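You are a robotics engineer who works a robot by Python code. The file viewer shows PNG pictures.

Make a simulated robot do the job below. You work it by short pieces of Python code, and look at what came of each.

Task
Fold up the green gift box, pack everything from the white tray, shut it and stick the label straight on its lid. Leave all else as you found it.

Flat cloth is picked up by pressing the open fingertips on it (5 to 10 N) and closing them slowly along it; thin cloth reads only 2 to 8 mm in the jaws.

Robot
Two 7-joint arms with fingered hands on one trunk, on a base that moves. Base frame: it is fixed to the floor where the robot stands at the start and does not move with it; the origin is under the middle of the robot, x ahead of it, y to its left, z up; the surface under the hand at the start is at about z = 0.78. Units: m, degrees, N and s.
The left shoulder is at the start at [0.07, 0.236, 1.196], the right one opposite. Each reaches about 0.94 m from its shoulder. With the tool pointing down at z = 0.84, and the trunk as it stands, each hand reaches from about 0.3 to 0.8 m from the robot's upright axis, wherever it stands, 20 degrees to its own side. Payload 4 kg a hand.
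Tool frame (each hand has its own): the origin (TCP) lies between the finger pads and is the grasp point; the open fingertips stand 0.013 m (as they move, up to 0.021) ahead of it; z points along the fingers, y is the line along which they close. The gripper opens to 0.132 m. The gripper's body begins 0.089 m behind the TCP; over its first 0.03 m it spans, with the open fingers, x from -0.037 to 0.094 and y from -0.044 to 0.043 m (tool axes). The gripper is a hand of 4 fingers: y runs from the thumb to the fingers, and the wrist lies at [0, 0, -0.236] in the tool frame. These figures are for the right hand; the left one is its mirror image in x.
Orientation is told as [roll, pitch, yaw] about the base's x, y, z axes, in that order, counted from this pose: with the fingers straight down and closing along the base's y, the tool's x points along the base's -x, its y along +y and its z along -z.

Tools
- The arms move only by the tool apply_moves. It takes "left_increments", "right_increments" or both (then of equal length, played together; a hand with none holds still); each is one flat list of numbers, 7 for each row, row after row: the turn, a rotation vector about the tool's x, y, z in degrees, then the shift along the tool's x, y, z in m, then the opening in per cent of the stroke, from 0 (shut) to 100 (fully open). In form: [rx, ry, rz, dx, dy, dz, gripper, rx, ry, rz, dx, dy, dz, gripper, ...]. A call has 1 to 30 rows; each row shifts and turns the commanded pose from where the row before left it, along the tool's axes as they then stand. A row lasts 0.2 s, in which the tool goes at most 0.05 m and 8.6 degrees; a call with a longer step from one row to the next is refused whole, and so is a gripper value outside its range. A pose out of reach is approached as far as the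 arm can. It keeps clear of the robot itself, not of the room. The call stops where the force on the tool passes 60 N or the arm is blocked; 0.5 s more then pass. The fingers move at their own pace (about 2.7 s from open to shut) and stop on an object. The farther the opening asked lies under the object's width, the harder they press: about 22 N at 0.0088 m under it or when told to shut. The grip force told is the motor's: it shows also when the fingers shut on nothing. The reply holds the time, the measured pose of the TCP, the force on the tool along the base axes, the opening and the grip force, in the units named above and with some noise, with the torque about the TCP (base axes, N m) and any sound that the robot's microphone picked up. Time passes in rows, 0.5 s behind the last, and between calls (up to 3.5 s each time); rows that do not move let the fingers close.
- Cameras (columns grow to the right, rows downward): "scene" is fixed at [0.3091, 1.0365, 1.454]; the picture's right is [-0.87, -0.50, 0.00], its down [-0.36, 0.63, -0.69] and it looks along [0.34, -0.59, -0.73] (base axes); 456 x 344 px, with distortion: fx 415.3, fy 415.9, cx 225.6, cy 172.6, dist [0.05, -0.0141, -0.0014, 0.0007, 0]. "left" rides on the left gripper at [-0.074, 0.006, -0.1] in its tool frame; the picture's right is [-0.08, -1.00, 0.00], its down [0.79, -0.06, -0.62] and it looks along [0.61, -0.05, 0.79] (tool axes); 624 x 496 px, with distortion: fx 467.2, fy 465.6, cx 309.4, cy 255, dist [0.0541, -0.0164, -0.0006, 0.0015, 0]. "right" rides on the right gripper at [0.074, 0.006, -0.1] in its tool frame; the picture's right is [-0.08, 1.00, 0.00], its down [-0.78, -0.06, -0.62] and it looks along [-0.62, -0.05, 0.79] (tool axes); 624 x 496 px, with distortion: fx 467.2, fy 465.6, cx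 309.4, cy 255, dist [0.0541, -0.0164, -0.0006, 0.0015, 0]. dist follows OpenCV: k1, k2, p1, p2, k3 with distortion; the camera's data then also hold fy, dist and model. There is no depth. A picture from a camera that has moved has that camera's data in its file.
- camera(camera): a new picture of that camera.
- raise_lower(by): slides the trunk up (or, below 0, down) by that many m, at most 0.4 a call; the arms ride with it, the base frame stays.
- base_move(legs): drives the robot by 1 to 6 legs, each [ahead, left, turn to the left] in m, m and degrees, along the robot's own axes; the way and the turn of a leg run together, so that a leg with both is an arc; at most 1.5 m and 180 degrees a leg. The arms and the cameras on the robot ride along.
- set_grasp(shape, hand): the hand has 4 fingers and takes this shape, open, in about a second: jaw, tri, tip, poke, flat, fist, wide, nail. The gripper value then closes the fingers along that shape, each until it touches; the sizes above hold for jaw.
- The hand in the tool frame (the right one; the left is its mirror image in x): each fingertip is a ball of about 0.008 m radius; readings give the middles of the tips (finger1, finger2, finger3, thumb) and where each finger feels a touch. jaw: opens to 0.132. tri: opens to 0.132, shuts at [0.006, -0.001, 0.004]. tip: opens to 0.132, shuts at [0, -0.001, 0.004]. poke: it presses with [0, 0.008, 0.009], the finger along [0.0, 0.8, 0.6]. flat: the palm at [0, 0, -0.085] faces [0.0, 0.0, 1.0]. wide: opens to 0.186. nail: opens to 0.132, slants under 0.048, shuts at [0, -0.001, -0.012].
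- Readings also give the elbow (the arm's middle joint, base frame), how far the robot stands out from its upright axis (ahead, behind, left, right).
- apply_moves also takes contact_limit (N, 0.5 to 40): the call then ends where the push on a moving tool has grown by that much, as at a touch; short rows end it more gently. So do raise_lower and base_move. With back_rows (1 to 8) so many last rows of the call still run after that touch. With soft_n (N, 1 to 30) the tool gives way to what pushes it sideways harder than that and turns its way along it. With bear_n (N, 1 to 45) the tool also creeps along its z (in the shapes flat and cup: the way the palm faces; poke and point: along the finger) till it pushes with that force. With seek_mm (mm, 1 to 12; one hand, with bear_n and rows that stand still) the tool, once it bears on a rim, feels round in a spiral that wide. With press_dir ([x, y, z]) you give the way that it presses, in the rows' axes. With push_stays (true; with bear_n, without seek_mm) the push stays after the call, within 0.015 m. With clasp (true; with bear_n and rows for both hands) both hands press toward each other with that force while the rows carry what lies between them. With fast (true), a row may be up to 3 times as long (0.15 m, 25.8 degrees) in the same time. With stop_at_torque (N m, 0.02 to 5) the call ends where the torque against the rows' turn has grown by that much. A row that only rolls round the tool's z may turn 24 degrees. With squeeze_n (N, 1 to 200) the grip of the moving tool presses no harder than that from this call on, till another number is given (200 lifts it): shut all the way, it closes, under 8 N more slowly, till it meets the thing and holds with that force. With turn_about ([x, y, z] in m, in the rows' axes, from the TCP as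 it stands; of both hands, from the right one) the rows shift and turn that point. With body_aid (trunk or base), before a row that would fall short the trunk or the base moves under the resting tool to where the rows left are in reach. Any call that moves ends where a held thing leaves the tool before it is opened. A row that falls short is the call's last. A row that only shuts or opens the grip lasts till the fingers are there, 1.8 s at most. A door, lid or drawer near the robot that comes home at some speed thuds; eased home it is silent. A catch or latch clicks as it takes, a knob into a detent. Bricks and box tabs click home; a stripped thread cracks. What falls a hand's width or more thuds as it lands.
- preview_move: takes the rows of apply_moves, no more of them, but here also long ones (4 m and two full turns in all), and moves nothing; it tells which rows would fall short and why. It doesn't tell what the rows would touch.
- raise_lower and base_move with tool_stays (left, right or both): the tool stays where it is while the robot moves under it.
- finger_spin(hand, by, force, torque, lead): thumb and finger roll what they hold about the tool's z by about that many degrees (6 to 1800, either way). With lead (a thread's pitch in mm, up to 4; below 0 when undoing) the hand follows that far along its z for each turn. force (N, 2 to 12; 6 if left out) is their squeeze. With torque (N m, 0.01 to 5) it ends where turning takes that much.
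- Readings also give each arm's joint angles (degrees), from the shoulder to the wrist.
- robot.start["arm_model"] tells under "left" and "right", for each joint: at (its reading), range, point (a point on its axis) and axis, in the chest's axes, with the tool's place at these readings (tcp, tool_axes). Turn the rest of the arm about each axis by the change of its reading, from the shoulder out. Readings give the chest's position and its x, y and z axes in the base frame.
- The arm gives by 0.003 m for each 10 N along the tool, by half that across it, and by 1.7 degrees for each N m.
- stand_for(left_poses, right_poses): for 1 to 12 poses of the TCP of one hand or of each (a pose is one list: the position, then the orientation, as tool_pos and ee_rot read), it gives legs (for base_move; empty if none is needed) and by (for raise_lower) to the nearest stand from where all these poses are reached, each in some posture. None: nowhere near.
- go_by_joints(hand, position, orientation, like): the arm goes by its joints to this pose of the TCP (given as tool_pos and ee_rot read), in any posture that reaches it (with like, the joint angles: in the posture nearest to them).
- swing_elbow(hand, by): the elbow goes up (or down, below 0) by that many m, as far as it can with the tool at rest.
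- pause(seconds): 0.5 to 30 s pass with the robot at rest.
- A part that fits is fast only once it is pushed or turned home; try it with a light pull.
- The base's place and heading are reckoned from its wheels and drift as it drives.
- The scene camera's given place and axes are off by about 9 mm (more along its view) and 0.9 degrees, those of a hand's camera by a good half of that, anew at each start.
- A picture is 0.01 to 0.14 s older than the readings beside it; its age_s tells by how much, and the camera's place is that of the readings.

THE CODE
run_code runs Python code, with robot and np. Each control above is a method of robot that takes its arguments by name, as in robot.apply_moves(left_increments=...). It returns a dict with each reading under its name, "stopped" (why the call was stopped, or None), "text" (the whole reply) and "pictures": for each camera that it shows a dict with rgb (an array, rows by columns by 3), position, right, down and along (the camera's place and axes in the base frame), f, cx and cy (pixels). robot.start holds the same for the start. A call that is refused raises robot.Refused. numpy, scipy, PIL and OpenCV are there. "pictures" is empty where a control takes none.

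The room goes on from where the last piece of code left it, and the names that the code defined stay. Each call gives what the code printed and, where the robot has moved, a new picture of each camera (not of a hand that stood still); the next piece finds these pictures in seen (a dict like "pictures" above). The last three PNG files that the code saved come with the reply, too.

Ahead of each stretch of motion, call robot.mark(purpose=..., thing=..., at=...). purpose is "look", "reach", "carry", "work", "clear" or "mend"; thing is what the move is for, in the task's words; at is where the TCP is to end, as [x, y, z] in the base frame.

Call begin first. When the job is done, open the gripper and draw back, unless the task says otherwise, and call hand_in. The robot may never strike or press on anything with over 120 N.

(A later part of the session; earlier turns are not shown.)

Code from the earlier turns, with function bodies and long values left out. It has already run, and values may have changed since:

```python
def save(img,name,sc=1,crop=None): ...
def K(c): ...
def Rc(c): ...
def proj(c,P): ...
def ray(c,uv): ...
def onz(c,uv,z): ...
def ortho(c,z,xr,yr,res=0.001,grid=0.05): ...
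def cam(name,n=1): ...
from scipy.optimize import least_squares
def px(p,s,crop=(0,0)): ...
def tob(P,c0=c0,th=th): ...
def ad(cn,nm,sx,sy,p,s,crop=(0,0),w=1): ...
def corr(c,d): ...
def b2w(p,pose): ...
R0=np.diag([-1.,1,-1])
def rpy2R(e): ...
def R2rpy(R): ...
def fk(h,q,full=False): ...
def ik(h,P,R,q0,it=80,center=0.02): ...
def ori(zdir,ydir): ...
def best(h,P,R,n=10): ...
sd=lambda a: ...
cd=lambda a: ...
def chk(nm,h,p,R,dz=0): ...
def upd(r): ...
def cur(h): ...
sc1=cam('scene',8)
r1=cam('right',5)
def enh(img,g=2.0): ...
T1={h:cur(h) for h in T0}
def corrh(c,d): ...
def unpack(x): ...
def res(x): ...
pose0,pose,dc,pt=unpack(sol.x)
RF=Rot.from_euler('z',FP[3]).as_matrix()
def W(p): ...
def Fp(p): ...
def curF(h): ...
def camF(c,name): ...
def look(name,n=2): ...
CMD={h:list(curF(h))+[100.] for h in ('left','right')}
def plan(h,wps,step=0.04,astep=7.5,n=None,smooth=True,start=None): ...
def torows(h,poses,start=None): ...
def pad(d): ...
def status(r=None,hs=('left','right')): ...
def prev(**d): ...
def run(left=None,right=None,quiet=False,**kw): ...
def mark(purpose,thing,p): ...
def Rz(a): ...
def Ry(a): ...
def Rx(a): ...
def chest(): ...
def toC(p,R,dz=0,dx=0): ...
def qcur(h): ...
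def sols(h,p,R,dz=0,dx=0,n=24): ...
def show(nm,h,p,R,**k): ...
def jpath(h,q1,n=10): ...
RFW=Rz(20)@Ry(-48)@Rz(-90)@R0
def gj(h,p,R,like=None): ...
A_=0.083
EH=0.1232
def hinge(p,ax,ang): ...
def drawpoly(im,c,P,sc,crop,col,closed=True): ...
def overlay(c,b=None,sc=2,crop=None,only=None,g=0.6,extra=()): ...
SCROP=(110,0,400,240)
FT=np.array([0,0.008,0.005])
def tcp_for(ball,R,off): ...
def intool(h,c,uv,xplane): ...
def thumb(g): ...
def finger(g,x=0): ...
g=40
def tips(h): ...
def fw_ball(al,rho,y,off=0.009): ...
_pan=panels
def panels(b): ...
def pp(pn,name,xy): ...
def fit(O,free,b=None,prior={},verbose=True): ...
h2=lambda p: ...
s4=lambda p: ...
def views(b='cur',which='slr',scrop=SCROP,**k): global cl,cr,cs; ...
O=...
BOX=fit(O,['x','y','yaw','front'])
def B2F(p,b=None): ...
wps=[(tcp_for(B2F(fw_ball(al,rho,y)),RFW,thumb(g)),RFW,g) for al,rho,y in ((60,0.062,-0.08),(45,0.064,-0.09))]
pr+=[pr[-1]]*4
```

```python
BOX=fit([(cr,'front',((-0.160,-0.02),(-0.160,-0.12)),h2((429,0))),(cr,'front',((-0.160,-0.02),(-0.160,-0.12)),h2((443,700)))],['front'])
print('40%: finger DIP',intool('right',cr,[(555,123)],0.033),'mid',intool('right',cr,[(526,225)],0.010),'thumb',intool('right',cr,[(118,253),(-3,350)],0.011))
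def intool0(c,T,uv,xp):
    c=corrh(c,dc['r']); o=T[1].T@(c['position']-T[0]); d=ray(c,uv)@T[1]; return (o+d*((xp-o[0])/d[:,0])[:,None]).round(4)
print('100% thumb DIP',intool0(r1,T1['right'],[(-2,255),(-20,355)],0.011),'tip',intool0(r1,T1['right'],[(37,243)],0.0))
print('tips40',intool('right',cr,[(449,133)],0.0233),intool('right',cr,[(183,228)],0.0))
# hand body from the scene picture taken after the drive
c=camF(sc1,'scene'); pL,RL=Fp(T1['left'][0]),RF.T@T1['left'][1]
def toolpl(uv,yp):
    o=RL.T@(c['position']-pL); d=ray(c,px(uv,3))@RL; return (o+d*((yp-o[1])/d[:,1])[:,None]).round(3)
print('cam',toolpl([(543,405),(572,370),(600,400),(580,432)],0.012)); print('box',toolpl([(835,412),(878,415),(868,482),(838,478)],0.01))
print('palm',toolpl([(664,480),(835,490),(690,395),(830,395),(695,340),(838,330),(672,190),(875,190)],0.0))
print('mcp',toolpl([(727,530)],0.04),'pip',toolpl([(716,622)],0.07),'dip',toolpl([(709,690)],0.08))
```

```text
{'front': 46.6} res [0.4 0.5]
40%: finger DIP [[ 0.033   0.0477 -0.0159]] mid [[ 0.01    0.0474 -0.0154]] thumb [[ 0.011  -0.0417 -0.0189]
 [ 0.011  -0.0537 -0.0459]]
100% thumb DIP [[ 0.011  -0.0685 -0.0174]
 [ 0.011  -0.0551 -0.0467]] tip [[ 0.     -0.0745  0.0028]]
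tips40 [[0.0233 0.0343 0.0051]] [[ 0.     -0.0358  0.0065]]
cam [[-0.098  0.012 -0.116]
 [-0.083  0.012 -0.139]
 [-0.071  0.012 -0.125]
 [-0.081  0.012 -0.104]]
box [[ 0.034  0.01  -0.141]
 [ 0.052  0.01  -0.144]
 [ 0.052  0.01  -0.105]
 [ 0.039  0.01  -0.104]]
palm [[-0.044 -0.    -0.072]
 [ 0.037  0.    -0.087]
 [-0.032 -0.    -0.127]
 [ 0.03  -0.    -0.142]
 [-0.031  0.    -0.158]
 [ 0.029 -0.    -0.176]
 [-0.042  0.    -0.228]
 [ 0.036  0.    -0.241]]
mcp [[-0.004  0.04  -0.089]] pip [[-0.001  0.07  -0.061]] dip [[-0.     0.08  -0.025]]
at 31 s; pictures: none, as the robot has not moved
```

```python
FJ=np.array([[[0.008,0.005],[0.021,-0.012],[0.037,-0.041],[0.030,-0.09]],[[0.034,0.005],[0.047,-0.015],[0.054,-0.047],[0.030,-0.09]],[[0.074,0.005],[0.078,-0.018],[0.066,-0.049],[0.030,-0.09]]])
TJ=np.array([[[-0.010,0.004],[-0.021,-0.014],[-0.042,-0.039],[-0.032,-0.09]],[[-0.036,0.004],[-0.042,-0.019],[-0.054,-0.046],[-0.032,-0.09]],[[-0.076,0.004],[-0.072,-0.018],[-0.064,-0.049],[-0.032,-0.09]]])
RAD=[0.008,0.0095,0.0115,0.012]
def handpts(h,g):
    P=[];N=[]
    def chain(J,x,nm):
        Jg=np.array([[np.interp(g,[0,40,100],J[:,i,k]) for k in range(2)] for i in range(4)])
        for i in range(3):
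            for s in np.linspace(0,1,6,endpoint=False):
                v=Jg[i]*(1-s)+Jg[i+1]*s; P.append([x,v[0],v[1],RAD[i]*(1-s)+RAD[i+1]*s]); N.append(nm+['tip','mid','prox'][i] if s<0.3 or i else nm+'dist')
    for x,nm in ((0.023,'f1'),(0,'f2'),(-0.023,'f3')): chain(FJ,x,nm)
    chain(TJ,0,'th')
    for x in (-0.022,0,0.022):
        for y in (-0.026,0,0.026):
            for z in (-0.103,-0.12): P.append([x,y,z,0.018]); N.append('palm')
    for z in np.arange(-0.14,-0.21,-0.015): P.append([0,0,z,0.035]); N.append('wrist')
    P.append([0,0,-0.236,0.048]); N.append('wrist')
    for p in ([0.081,0.006,-0.117,0.019],[0.055,0.006,-0.12,0.009],[0.06,0.006,-0.14,0.006]): P.append(p); N.append('cam')
    for z in (-0.113,-0.133): P.append([-0.042,0,z,0.014]); N.append('sidebox')
    P=np.array(P)
    if h=='left': P[:,0]*=-1
    return P,N
def handF(h,T):
    P,N=handpts(h,T[2]); return T[0]+P[:,:3]@T[1].T,P[:,3],N
def polydist(Q,poly):
    a=poly; b=np.roll(poly,-1,0); e=b-a
    t=np.clip(((Q[:,None]-a)*e).sum(-1)/(e*e).sum(-1),0,1); d=np.linalg.norm(Q[:,None]-(a+t[...,None]*e),axis=-1).min(1)
    cond=((a[:,1]>Q[:,None,1])!=(b[:,1]>Q[:,None,1]))&(Q[:,None,0]<e[:,0]*(Q[:,None,1]-a[:,1])/np.where(np.abs(e[:,1])<1e-12,1e-12,e[:,1])+a[:,0])
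    return np.where(cond.sum(1)%2==1,0,d)
def clear(h,T,b,lim=0.008,skip=()):
    X,r,N=handF(h,T); pn=panels(b); out=[]
    for n,Pn in pn.items():
        if n[0]=='T' or n.startswith('slot') or n in skip: continue
        Tn=pn['T'+n]; Q=(X-Tn[:3,3])@Tn[:3,:3]; poly=((Pn-Tn[:3,3])@Tn[:3,:3])[:,:2]
        d=np.hypot(polydist(Q[:,:2],poly),Q[:,2]+0.001)-r-0.001; i=d.argmin()
        if d[i]<lim: out.append('%s:%s %.0f%s'%(n,N[i],d[i]*1000,'i' if Q[i,2]>0 else 'o'))
    on=X[:,0]>-0.139
    if on.any():
        d=np.where(on,X[:,2]-r+0.002,1); i=d.argmin()
        if d[i]<lim: out.append('table:%s %.0f'%(N[i],d[i]*1000))
    return out
def hh(TL,TR):
    a,ra,Na=handF('left',TL); b,rb,Nb=handF('right',TR); d=np.linalg.norm(a[:,None]-b,axis=-1)-ra[:,None]-rb; i,j=np.unravel_index(d.argmin(),d.shape)
    return '%s-%s %.0f'%(Na[i],Nb[j],d[i,j]*1000)
RH2=Rx(8)@Rz(-5)@Ry(-8)@Rz(90)@R0
print(RH2.round(2))
hb=tips('left')[1]; TL=(tcp_for(hb+[0.002,0,0],RH2,FT),RH2,0)
for al in (60,90,120,135,145):
    TR=(tcp_for(B2F(fw_ball(al,0.06,-0.07)),RFW,thumb(g)),RFW,g); b=dict(BOX,front=al)
    print(al,clear('left',TL,b),clear('right',TR,b),hh(TL,TR))
prev(left=plan('left',[TL],astep=4))
```

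```text
[[-0.09 -0.99  0.14]
 [-0.99  0.1   0.13]
 [-0.14 -0.13 -0.98]]
60 ['base:f3tip -4i', 'table:f3tip -2'] ['front:thtip -0o'] palm-f1dist 72
90 ['base:f3tip -4i', 'table:f3tip -2'] ['front:thtip -0o'] palm-f1tip 49
120 ['base:f3tip -4i', 'table:f3tip -2'] ['front:thtip -0o'] sidebox-f1mid 28
135 ['base:f3tip -4i', 'table:f3tip -2'] ['front:thtip 0o'] sidebox-f1dist 21
145 ['base:f3tip -4i', 'front:f3prox 5i', 'table:f3tip -2'] ['front:thtip 0o'] sidebox-f1dist 17
7 rows: every row is in reach
left fingertips at the last pose, as now bent (base frame): [[0.654, 0.322, 0.798], [0.644, 0.298, 0.787], [0.662, 0.277, 0.792], [0.654, 0.299, 0.793]]
at 31 s; pictures: scene
```

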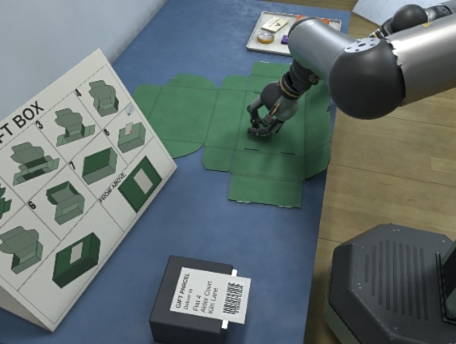

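```python
RH2=Rx(-6)@Rz(-5)@Ry(-9)@Rz(90)@R0
TL=(tcp_for(hb+[0.002,0,-0.002],RH2,np.array([0,0.006,0.0055])),RH2,0)
pl=plan('left',[TL],astep=4)
pr=plan('right',[(tcp_for(B2F(fw_ball(45,0.062,-0.06)),RFW,thumb(g)),RFW,g)],n=len(pl))
prev(left=pl,right=pr)
mark('work','green gift box, base held down',TL[0])
run(left=pl,right=pr)
r=run(left=[tuple(CMD['left'])]*4,bear_n=18,push_stays=True); print(tips('left'))
wps=[(tcp_for(B2F(fw_ball(al,0.061,-0.06)),RFW,thumb(g)),RFW,g) for al in range(60,136,15)]
pr=plan('right',wps,step=0.006); pr+=[pr[-1]]*3
mark('work','green gift box, front wall',pr[-1][0])
r=run(right=pr,contact_limit=9); print(tips('right'),tips('left'))
views(dict(BOX,front=132),'sr')
```

```text
6 rows: every row is in reach
left fingertips at the last pose, as now bent (base frame): [[0.651, 0.323, 0.791], [0.642, 0.298, 0.785], [0.659, 0.278, 0.796], [0.652, 0.3, 0.791]]
right fingertips at the last pose, as now bent (base frame): [[0.554, 0.175, 0.87], [0.567, 0.156, 0.87], [0.58, 0.137, 0.87], [0.527, 0.128, 0.819]]
left p [0.0516 0.0477 0.0163] err [ 0.0013 -0.001   0.0051] 0.2deg F [ 0.3  1.8 13.7] w 0.0003 gf 21.9 q [71, 21, -92, 81, -67, -20, -39]
right p [-0.0895 -0.0774  0.0645] err [-0.0004 -0.0013 -0.0017] 0.2deg F [-0.6 -0.4  0.7] w 0.0528 gf 0.1 q [-13, 31, -44, 131, 25, -56, 9]
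t 32.2 stopped None ["left joints allow a turn about the tool's z of: [160.0, -220.0]", "right joints allow a turn about the tool's z of: [140.0, -250.0]"]
left p [0.0518 0.0475 0.0158] err [0. 0. 0.] 0.0deg F [-2.3  2.1 18. ] w 0.0003 gf 22.6 q [71, 20, -92, 80, -67, -20, -40]
right p [-0.0903 -0.0777  0.0654] err [-0.0012 -0.0016 -0.0008] 0.2deg F [-0.1  0.3  0.7] w 0.0528 gf 0.1 q [-13, 31, -44, 131, 25, -56, 9]
t 33.2 stopped None ['left_mean force: [-1.72, 1.65, 15.79]', 'left_touch: [-, [-0.0037, 0.0041, 0.0091], -, -]', 'right_mean force: [-0.05, -0.21, 0.27]', "left joints allow a turn about the tool's z of: [160.0, -220.0]"]
[[0.0625 0.0698 0.0149]
 [0.0458 0.0476 0.0102]
 [0.0574 0.0241 0.0193]
 [0.0549 0.0471 0.016 ]]
left p [0.0532 0.0471 0.0151] err [ 0.0014 -0.0004 -0.0007] 0.3deg F [-1.1  0.1 17.7] w 0.0003 gf 21.7 q [71, 20, -92, 80, -67, -20, -40]
right p [-0.0044 -0.0657  0.0786] err [-0.0016 -0.0004  0.0004] 0.3deg F [-2.7 -0.1  1.1] w 0.0519 gf 0.0 q [-4, 22, -33, 122, 0, -62, 22]
t 38.0 stopped None ['left_mean force: [-0.41, -0.14, 17.25]', 'right_mean force: [-3.5, -1.0, 1.54]', 'right_touch: [-, -, -, [-0.0057, -0.0375, 0.0124]]', "right joints allow a turn about the tool's z of: [70.0, -310.0]"]
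[[ 0.0123 -0.0347  0.1006]
 [ 0.0202 -0.0572  0.1006]
 [ 0.0286 -0.0786  0.1004]
 [-0.0234 -0.0721  0.0514]] [[0.0639 0.0694 0.0142]
 [0.0473 0.0472 0.0095]
 [0.0588 0.0237 0.0186]
 [0.0563 0.0467 0.0153]]
at 38 s; pictures: scene, right, left, s.png, r.png
```

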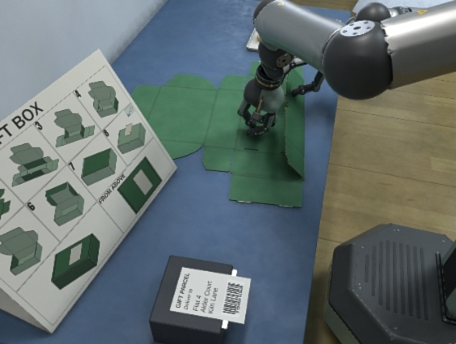

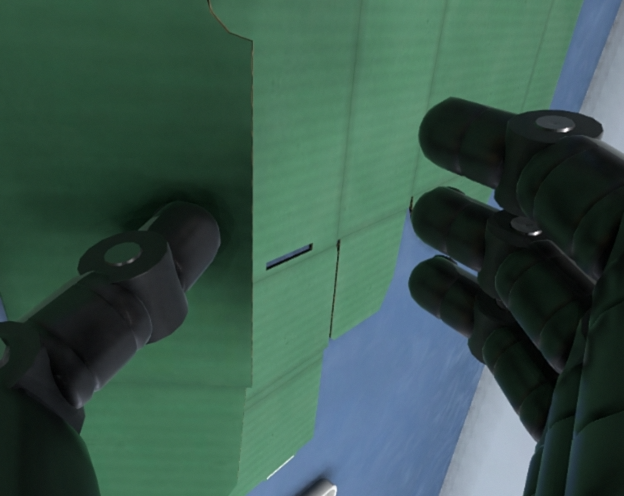

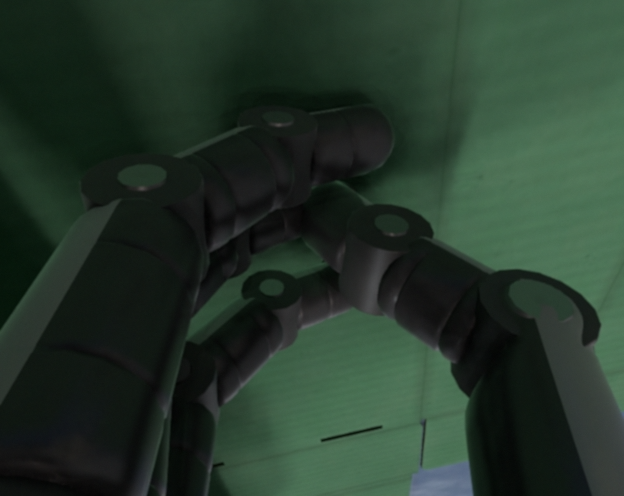

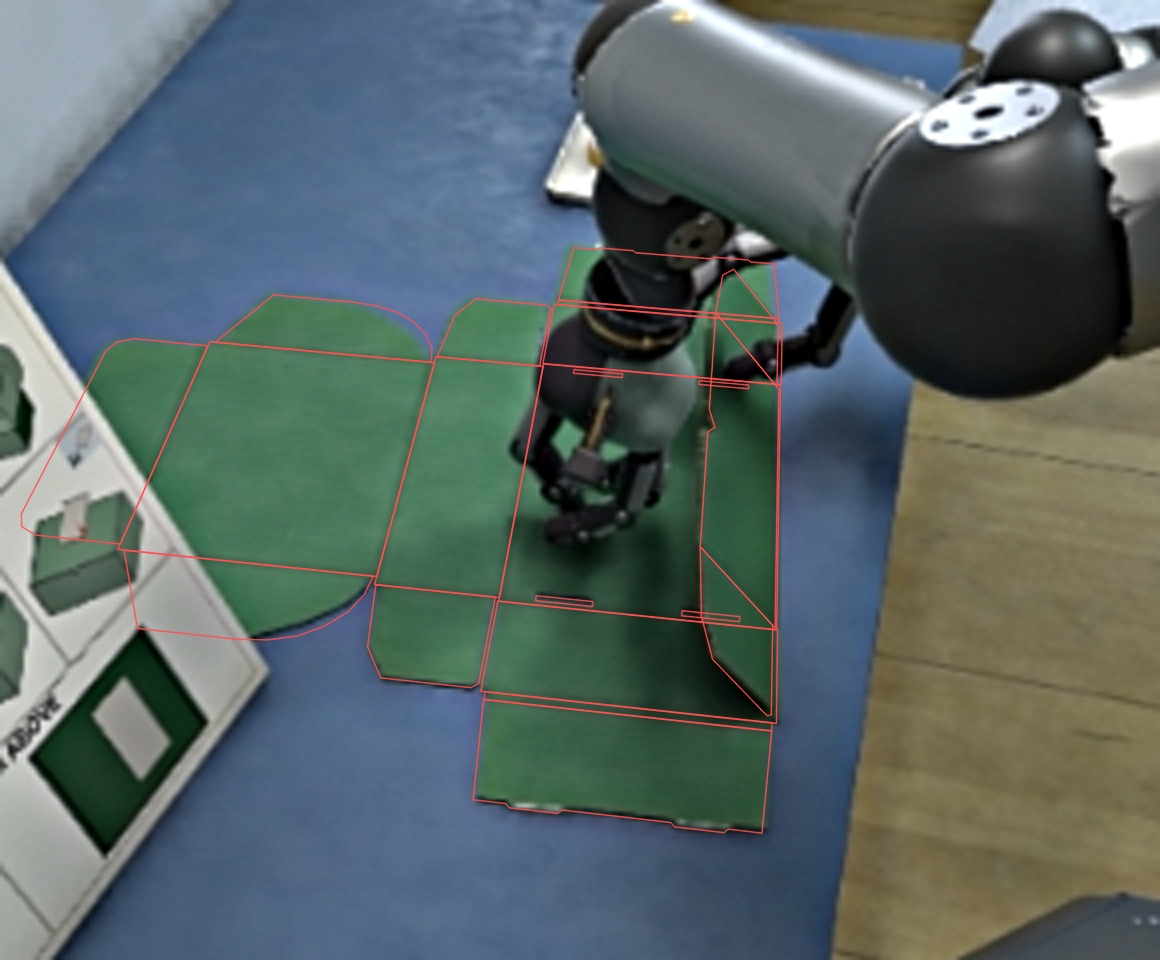

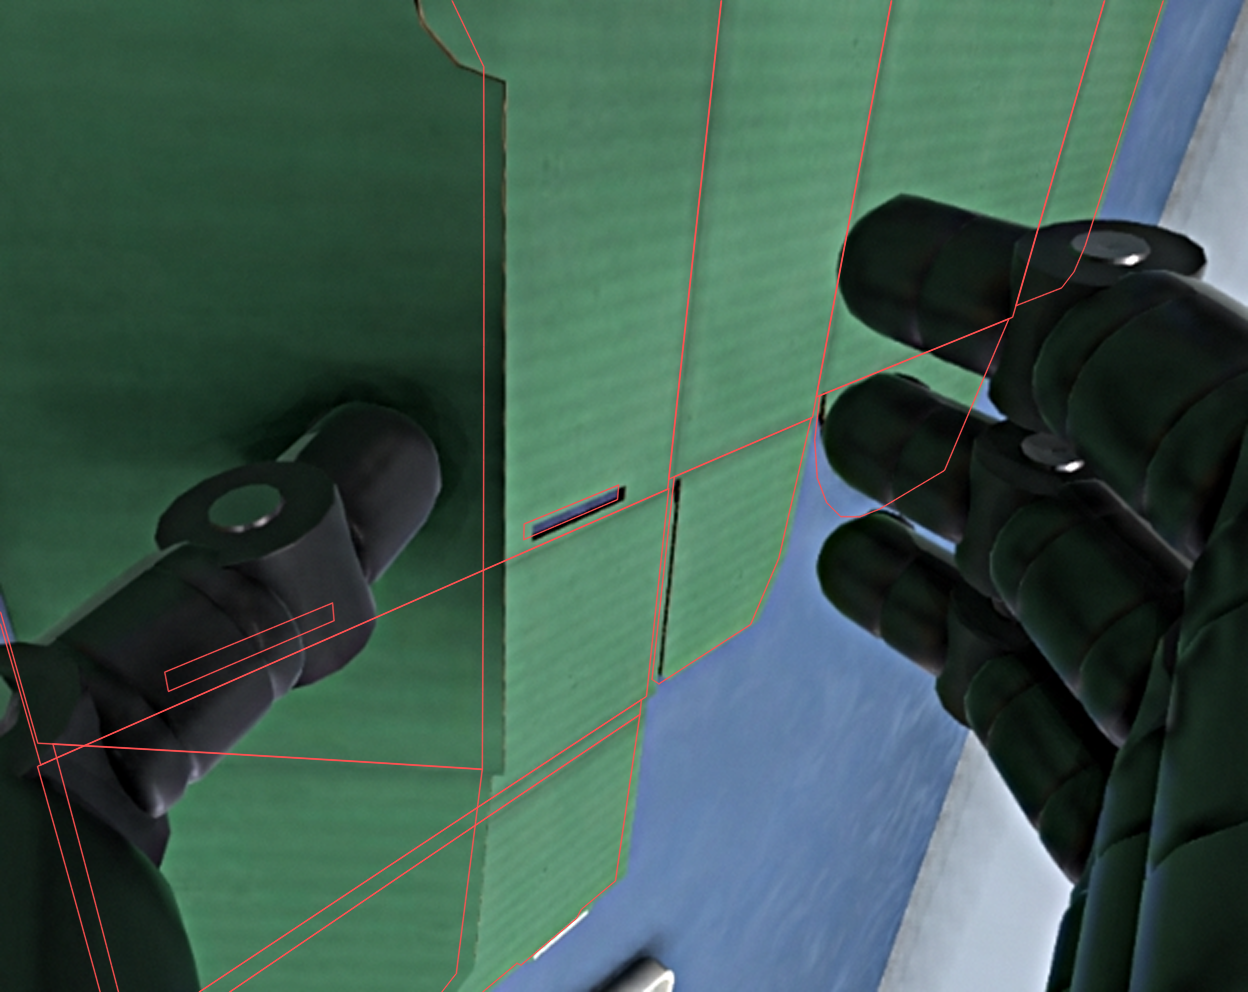

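```python
def Rth(hd,tilt,roll=0,b=None):
    """thumb-low hand: heading (in box frame), tilt from vertical, roll about the tool axis"""
    return Rz(hd+(b or BOX)['yaw'])@Ry(-tilt)@Rz(-90)@R0@Rz(roll)
def ear_ball(psi,rho,z,sx,sy,off=0.0095):
    # sx=-1 front, +1 back ; sy=+1 left, -1 right
    return np.array([sx*(A_+0.001-rho*sd(psi)+off*cd(psi)),sy*(EH+rho*cd(psi)+off*sd(psi)),z])
g=45
Ra=Rth(25,48); Rb=Rth(42,48)
wps=[(tcp_for(B2F(fw_ball(110,0.061,-0.068)),RFW,thumb(g)),RFW,g),(tcp_for(B2F(fw_ball(85,0.058,-0.09)),RFW,thumb(g)),RFW,g),(tcp_for(B2F((-0.112,-0.135,0.046)),Ra,thumb(g)),Ra,g),(tcp_for(B2F((-0.108,-0.185,0.038)),Rb,thumb(g)),Rb,g)]
pr=plan('right',wps,step=0.016)
for T in pr[4::2]: print(clear('right',T,dict(BOX,front=88)))
def earpath(sx,sy,items,z,g,tilt,rho=0.06):
    out=[]
    for psi,hd in items:
        R=Rth(hd,tilt); out.append((tcp_for(B2F(ear_ball(psi,rho,z,sx,sy)),R,thumb(g)),R,g))
    return out
items=[(0,44),(22,52),(45,60),(68,70),(90,80),(112,90),(135,100)]
ew=earpath(-1,-1,items,0.038,g,48)
for (psi,hd),T in zip(items,ew): print(psi,clear('right',T,dict(BOX,front=88,eFR=psi)),hh(CMD['left'],T))
pe=plan('right',ew,step=0.014,start=pr[-1])
prev(right=pr+pe)
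```

```text
[]
[]
[]
0 ['eFR:thtip -0o'] sidebox-f1tip 161
22 ['eFR:thtip -0o'] sidebox-f1tip 151
45 ['eFR:thtip 0o'] sidebox-f1tip 135
68 ['eFR:thtip 0o'] sidebox-f1tip 116
90 ['eFR:thtip 0o'] sidebox-f3dist 94
112 ['eFR:thtip 0o'] sidebox-f3dist 68
135 ['eFR:thtip 1o'] sidebox-f3mid 52
22 rows: every row is in reach
right fingertips at the last pose, as now bent (base frame): [[0.583, 0.171, 0.873], [0.603, 0.183, 0.873], [0.622, 0.195, 0.873], [0.628, 0.143, 0.824]]
at 38 s; pictures: scene
```

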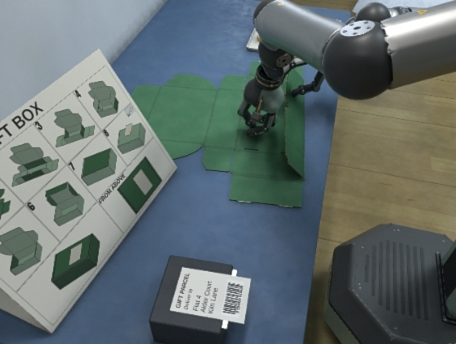

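```python
mark('reach','green gift box, right front ear',pr[-1][0])
r=run(right=pr); print(tips('right'))
BOX['front']=88
views(which='sr')
```

```text
left p [0.0533 0.047  0.015 ] err [ 0.0015 -0.0005 -0.0008] 0.2deg F [-1.1  2.5 16.9] w 0.0003 gf 21.9 q [71, 20, -92, 80, -67, -20, -40]
right p [-0.0528 -0.1867  0.0685] err [ 0.0004 -0.0002 -0.0017] 0.2deg F [ 0.5 -0.2 -0.7] w 0.0599 gf 0.0 q [-9, 49, -9, 120, -48, -18, 46]
t 41.1 stopped None ['left_touch: [-, [-0.0021, 0.0034, 0.0078], -, -]', "right joints allow a turn about the tool's z of: [130.0, -230.0]"]
[[-0.0516 -0.1499  0.0924]
 [-0.0341 -0.1642  0.0939]
 [-0.0169 -0.1808  0.0928]
 [-0.0685 -0.2058  0.0372]]
at 41 s; pictures: scene, right, s.png, r.png
```

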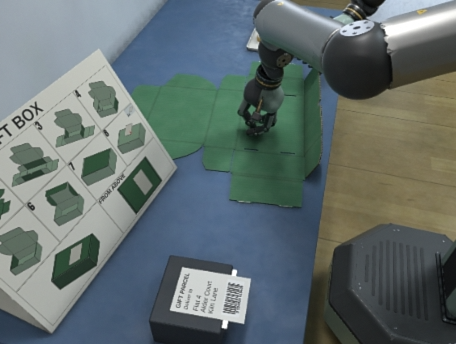

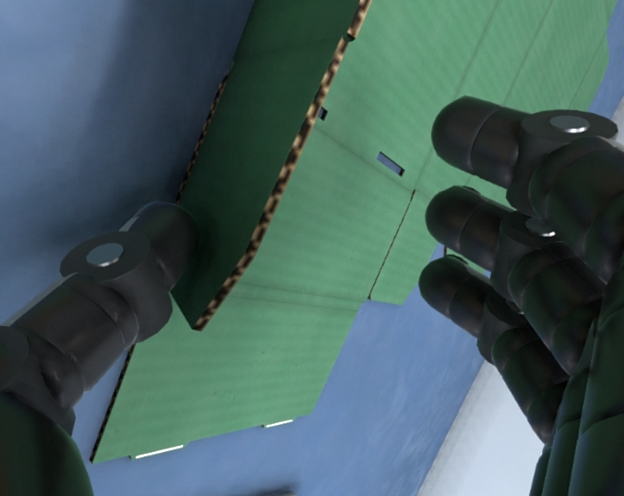

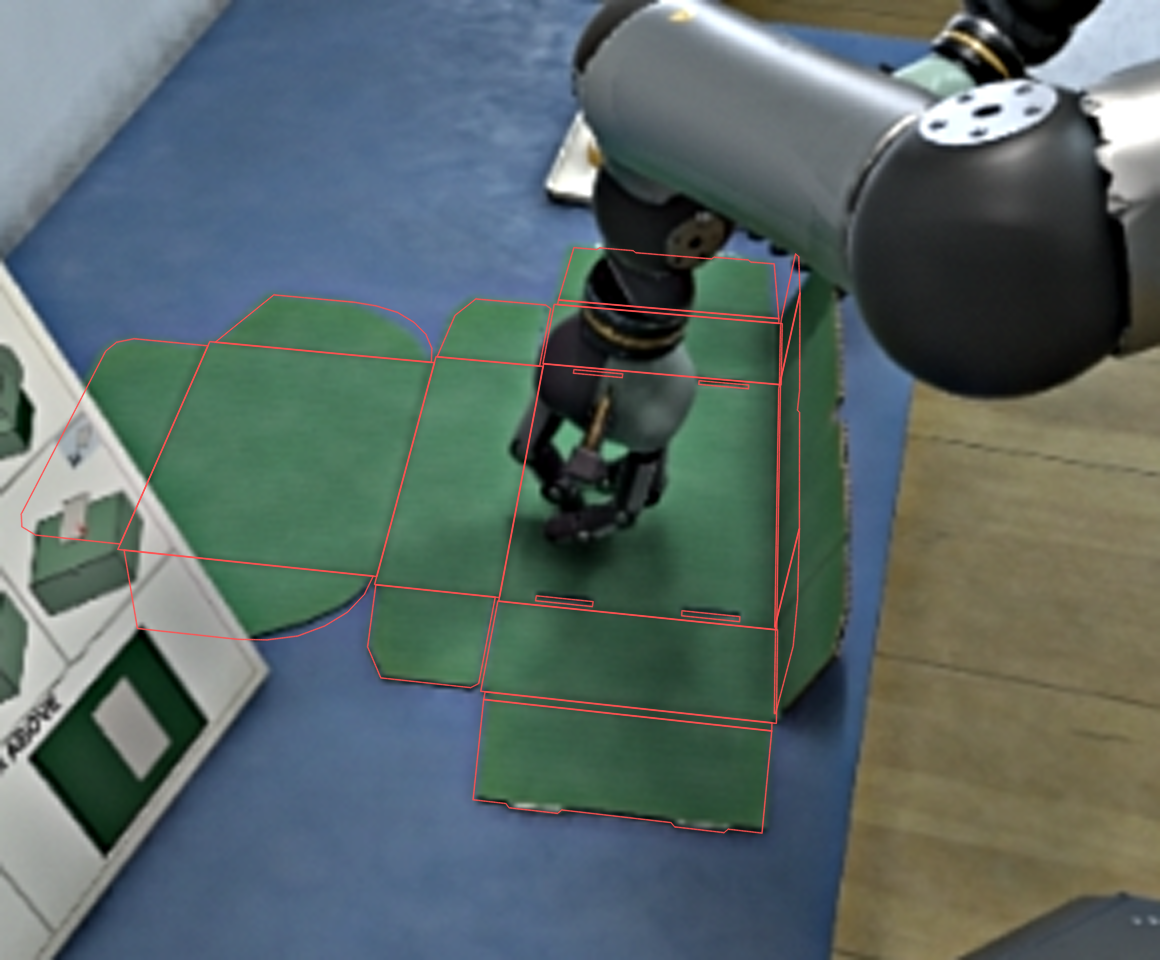

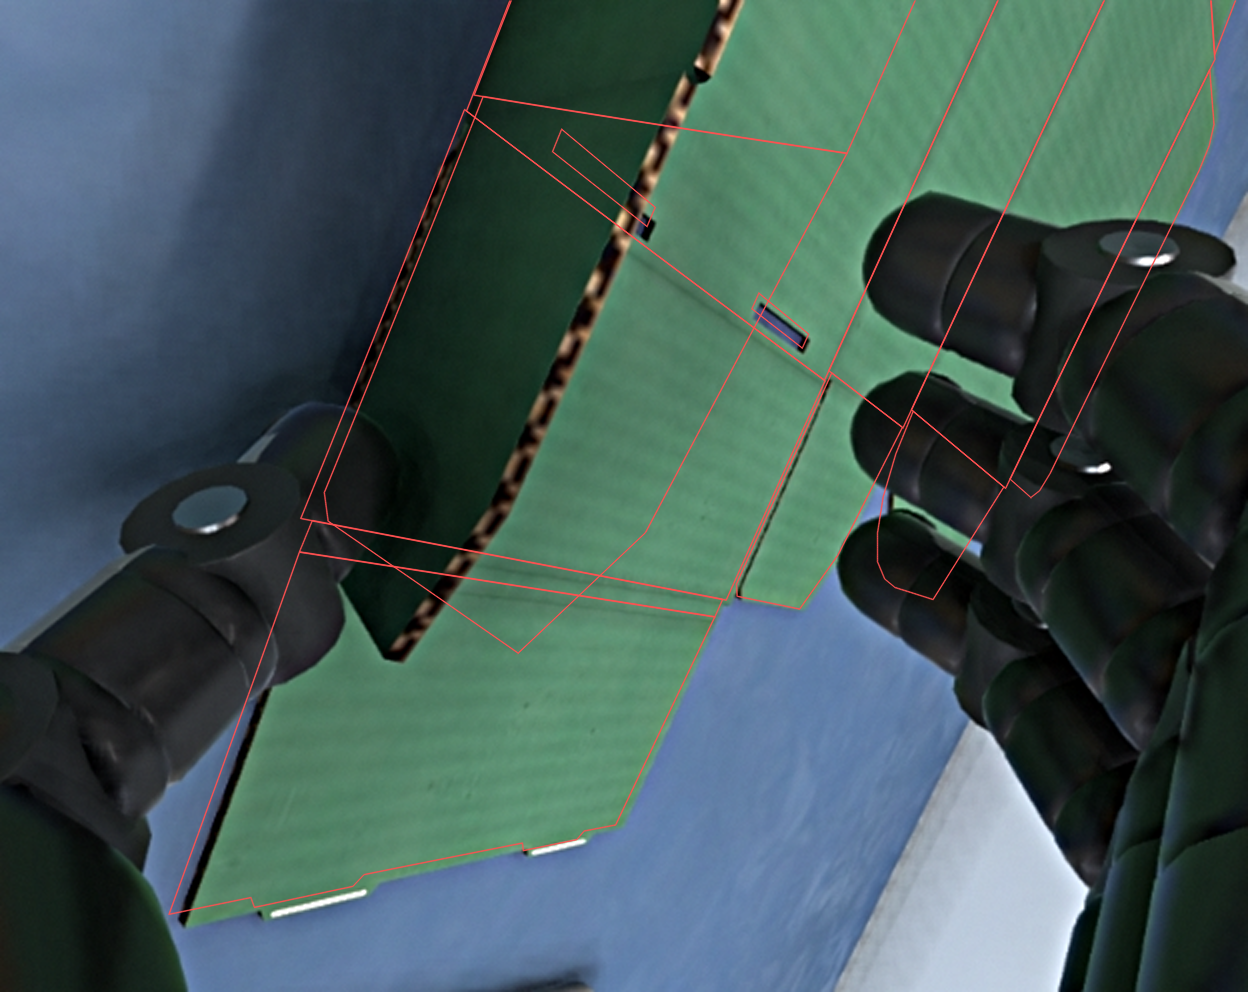

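```python
O=[(cr,'front',(-0.160,-EH),h2((710,76))),(cr,'eFR',(-0.1417,-0.202),h2((403,660))),(cr,'eFR',(-0.1538,-0.1778),h2((511,513))),
(cr,'base',(0.0843,-EH),h2((830,380))),(cr,'sR',(0.0843,-0.2),h2((740,595))),(cr,'base',(0.0611,-0.1205),h2((806,346))),(cr,'base',(0.0267,-0.1205),h2((758,310))),(cr,'iR',(0.0767,-0.2858),h2((621,825))),(cr,'iR',(-0.0767,-0.2858),h2((188,925))),
(cs,'iL',(0.0767,0.2858),s4((474,797))),(cs,'iL',(-0.0767,0.2858),s4((763,828))),(cs,'iR',(0.0767,-0.2858),s4((573,246))),(cs,'base',(0.0611,0.1205),s4((539,597))),(cs,'base',(-0.0611,0.1205),s4((740,615))),
(cs,'eFL',(-0.1417,0.202),s4((835,657))),(cs,'front',((-0.16,0),(-0.16,0.1)),s4((848,520)))]
BOX=fit(O,['x','y','yaw','front','eFR','eFL'],b=dict(BOX,front=68))
TL=(curF('left')[0],curF('left')[1],0)
for al in (135,145,155,165,172):
    R=Rth(15,40); TR=(tcp_for(B2F(fw_ball(al,0.058,-0.075)),R,thumb(30)),R,30); b=dict(BOX,front=al)
    print(al,clear('left',TL,b,0.012,skip=('base',)),clear('right',TR,b),hh(TL,TR))
print((tips('left')-[BOX['x'],BOX['y'],0])@Rz(BOX['yaw']))
```

```text
{'x': 0.0175, 'y': -0.0096, 'yaw': 7.9, 'front': 66.8, 'eFR': 0.2, 'eFL': -1.5} res [2.5 1.1 4.2 1.3 2.1 1.7 1.2 1.1 0.4 0.7 0.7 1.6 0.9 0.2 1.2 0.3]
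135 ['table:f1tip 0'] ['front:thtip -0o'] sidebox-f1mid 55
145 ['front:f3prox 7i', 'table:f1tip 0'] ['front:thtip 0o'] sidebox-f1mid 53
155 ['front:f3mid 9o', 'table:f1tip 0'] ['front:thtip 0o'] sidebox-f1mid 52
165 ['table:f1tip 0'] ['front:thtip 0o'] sidebox-f1prox 52
172 ['table:f1tip 0'] ['front:thtip 0o'] sidebox-f1prox 53
[[0.05681813 0.07182874 0.0142    ]
 [0.0373297  0.05211577 0.0094    ]
 [0.04559635 0.02724666 0.0185    ]
 [0.04627509 0.05037218 0.0152    ]]
at 41 s; pictures: none, as the robot has not moved
```

```python
g=45; Ra=Rth(28,48)
wps=[(tcp_for(B2F((-0.116,-0.15,0.044)),Ra,thumb(g)),Ra,g),(tcp_for(B2F(fw_ball(65,0.06,-0.105)),Ra,thumb(g)),Ra,g)]
pa=plan('right',wps,step=0.02)
wps=[(tcp_for(B2F(fw_ball(al,0.06,-0.10)),Ra,thumb(g)),Ra,g) for al in (80,95,110,125,140,155,172)]
pb=plan('right',wps,step=0.0075,start=pa[-1]); pb+=[pb[-1]]*3
for al,T in zip((80,95,110,125,140,155,172),wps): print(al,clear('right',T,dict(BOX,front=al)),hh(TL,T))
prev(right=pa+pb)
mark('work','green gift box, front wall',pb[-1][0])
run(right=pa,quiet=True)
r=run(right=pb,contact_limit=9); print(tips('right'))
views(dict(BOX,front=170),'s'); save(overlay(look('right'),dict(BOX,front=170)),'l.png')
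if not r['stopped']:
    Rb=Rth(42,48)
    wps=[(tcp_for(B2F(fw_ball(al,0.06,y)),Ra,thumb(g)),Ra,g) for al,y in ((150,-0.1),(125,-0.1),(100,-0.102),(80,-0.112))]+[(tcp_for(B2F((-0.108,-0.15,0.048)),Ra,thumb(g)),Ra,g),(tcp_for(B2F((-0.104,-0.183,0.038)),Rb,thumb(g)),Rb,g)]
    pr=plan('right',wps,step=0.018)
    mark('reach','green gift box, right front ear',pr[-1][0]); run(right=pr)
    BOX['front']=87; views(which='r')
```

```text
80 ['front:thtip -0o'] sidebox-f1tip 97
95 ['front:thtip -0o'] sidebox-f1tip 86
110 ['front:thtip -0o'] sidebox-f1tip 76
125 ['front:thtip -0o'] sidebox-f1tip 70
140 ['front:thtip 0o'] sidebox-f1dist 67
155 ['front:thtip 0o'] sidebox-f1mid 65
172 ['front:thtip 0o'] sidebox-f1mid 69
24 rows: every row is in reach
right fingertips at the last pose, as now bent (base frame): [[0.662, 0.186, 0.854], [0.681, 0.172, 0.854], [0.698, 0.157, 0.854], [0.647, 0.13, 0.798]]
left p [0.0537 0.0469 0.015 ] err [ 0.0019 -0.0006 -0.0008] 0.3deg F [ 1.1  1.4 17.1] w 0.0003 gf 21.8 q [71, 20, -92, 80, -67, -20, -40]
right p [ 0.0045 -0.1031  0.0811] err [0. 0. 0.] 0.0deg F [-2.  -1.4  3.3] w 0.0574 gf 0.0 q [3, 32, -20, 119, -45, -44, 51]
t 46.6 stopped stopped in row 12 (right hand): the force on the tool changed by as much as was asked; the commanded pose now lies on the row's line, as far along as the tool got ['right_touch: [-, -, -, [-0.0063, -0.0424, 0.0139]]', "right joints allow a turn about the tool's z of: [150.0, -240.0]", "stopped in row 12 (right hand): the force on the tool changed by as much as was asked; the commanded pose now lies on the row's line, as far along as the tool got"]
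[[ 0.0146 -0.0677  0.105 ]
 [ 0.0283 -0.0856  0.1062]
 [ 0.0412 -0.1057  0.1049]
 [-0.0134 -0.1165  0.052 ]]
at 47 s; pictures: scene, right, s.png, l.png
```

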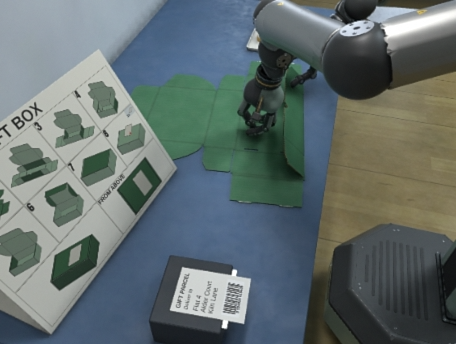

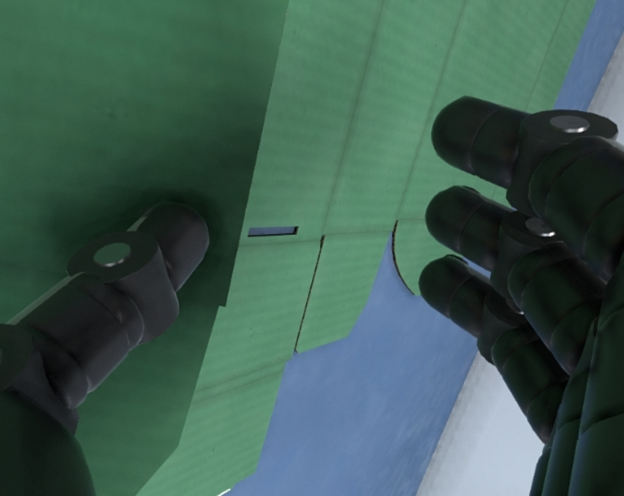

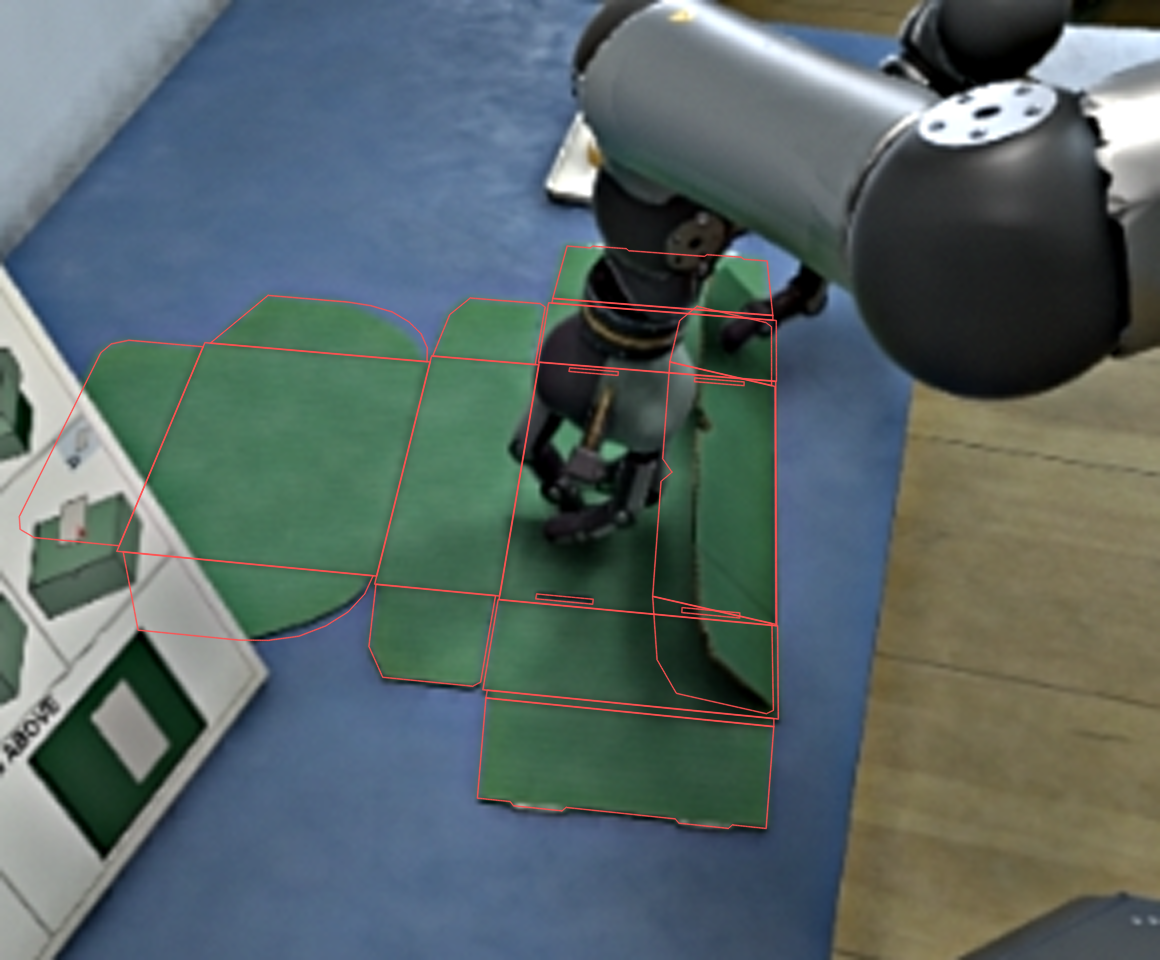

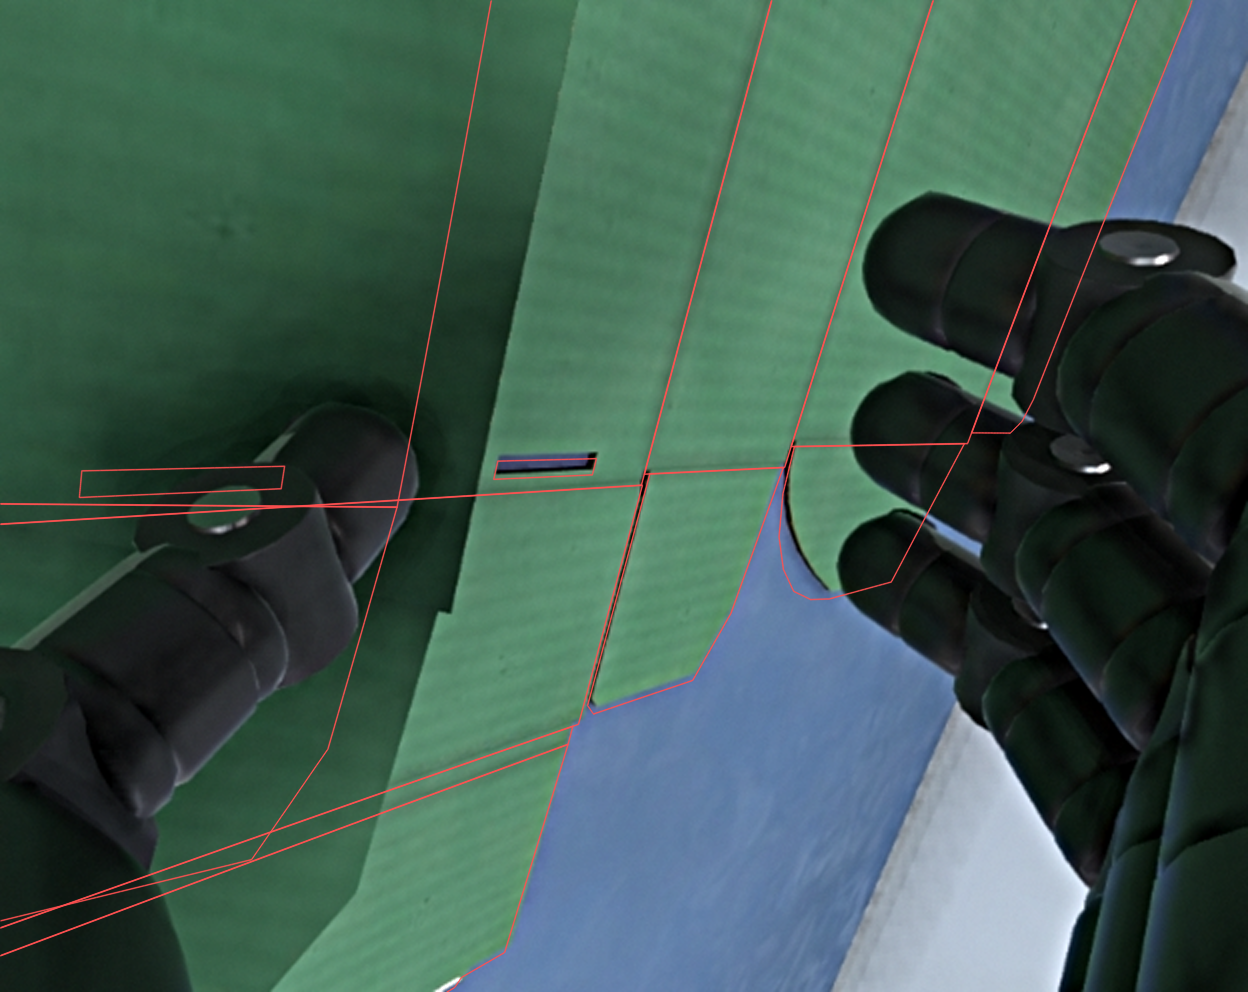

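```python
def cp(b,panel,xy,off=-0.010): return pp(panels(b),panel,(xy[0],xy[1],off))
BOX.update(front=68,eFR=0,eFL=0)
g=50; Ra=Rth(28,48); Rb=Rth(42,48)
def thumbT(ball,R,g): return (tcp_for(ball,R,thumb(g)),R,g)
wps=[thumbT(B2F(fw_ball(al,0.058,y)),Ra,g) for al,y in ((112,-0.1),(88,-0.105),(68,-0.118))]+[thumbT(cp(BOX,'eFR',(-0.122,-0.155),-0.016),Rth(35,48),g),thumbT(cp(BOX,'eFR',(-0.118,-0.183),-0.013),Rb,g)]
pa=plan('right',wps,step=0.018)
items=[(15,70,48),(40,71,58),(65,70,70),(90,68,82),(115,64,94),(135,60,104),(150,57,110)]
ew=[]
for psi,al,hd in items:
    b=dict(BOX,front=al,eFR=psi); T=thumbT(cp(b,'eFR',(-0.116,-0.183)),Rth(hd,48),g); ew.append(T); print(psi,clear('right',T,b),hh(TL,T),T[0].round(3))
pb=plan('right',ew,step=0.014,start=pa[-1]); pb+=[pb[-1]]*3
prev(right=pa+pb)
mark('reach','green gift box, right front ear',pa[-1][0]); run(right=pa)
mark('work','green gift box, right front ear',pb[-1][0]); run(right=pb)
views(dict(BOX,front=57,eFR=150))
```

```text
15 ['eFR:thtip -0o'] sidebox-f1tip 156 [-0.03  -0.182  0.067]
40 ['eFR:thtip -0o'] sidebox-f1tip 138 [-0.011 -0.168  0.075]
65 ['eFR:thtip -0o'] sidebox-f2tip 117 [-0.002 -0.146  0.082]
90 ['eFR:thtip -0o'] sidebox-f3tip 88 [-0.004 -0.12   0.087]
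115 ['eFR:thtip -0o'] sidebox-f3tip 65 [-0.018 -0.096  0.089]
135 ['eFR:thtip -0o'] palm-f3tip 64 [-0.037 -0.08   0.087]
150 ['eFR:thtip -0o'] palm-f3tip 66 [-0.053 -0.072  0.082]
23 rows: every row is in reach
right fingertips at the last pose, as now bent (base frame): [[0.542, 0.161, 0.885], [0.558, 0.178, 0.886], [0.576, 0.193, 0.886], [0.595, 0.139, 0.831]]
left p [0.0537 0.0468 0.0149] err [ 0.0019 -0.0007 -0.0009] 0.4deg F [ 1.2  3.2 17.4] w 0.0003 gf 21.6 q [71, 20, -92, 80, -67, -21, -40]
right p [-0.0476 -0.1849  0.0585] err [-0.0005  0.001  -0.0031] 0.8deg F [-0.3 -0.7 -0.1] w 0.0664 gf 0.0 q [-8, 48, -11, 118, -47, -18, 44]
t 48.7 stopped None ["right joints allow a turn about the tool's z of: [140.0, -220.0]"]
left p [0.0537 0.0468 0.015 ] err [ 0.0019 -0.0007 -0.0008] 0.2deg F [ 0.5  1.  17.7] w 0.0003 gf 21.7 q [71, 20, -92, 81, -67, -21, -39]
right p [-0.0522 -0.0706  0.079 ] err [ 0.0007  0.0009 -0.0029] 0.7deg F [ 0.5  0.8 -0.1] w 0.065 gf 0.1 q [58, 37, -72, 81, -74, 23, 11]
t 52.1 stopped None ['left_mean force: [0.57, 1.67, 17.89]', 'right_mean force: [0.58, 0.04, 0.25]', 'right_touch: [-, -, -, [0.0057, -0.0464, 0.0147]]', "right joints allow a turn about the tool's z of: [160.0, -220.0]"]
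at 52 s; pictures: scene, right, s.png, l.png, r.png
```

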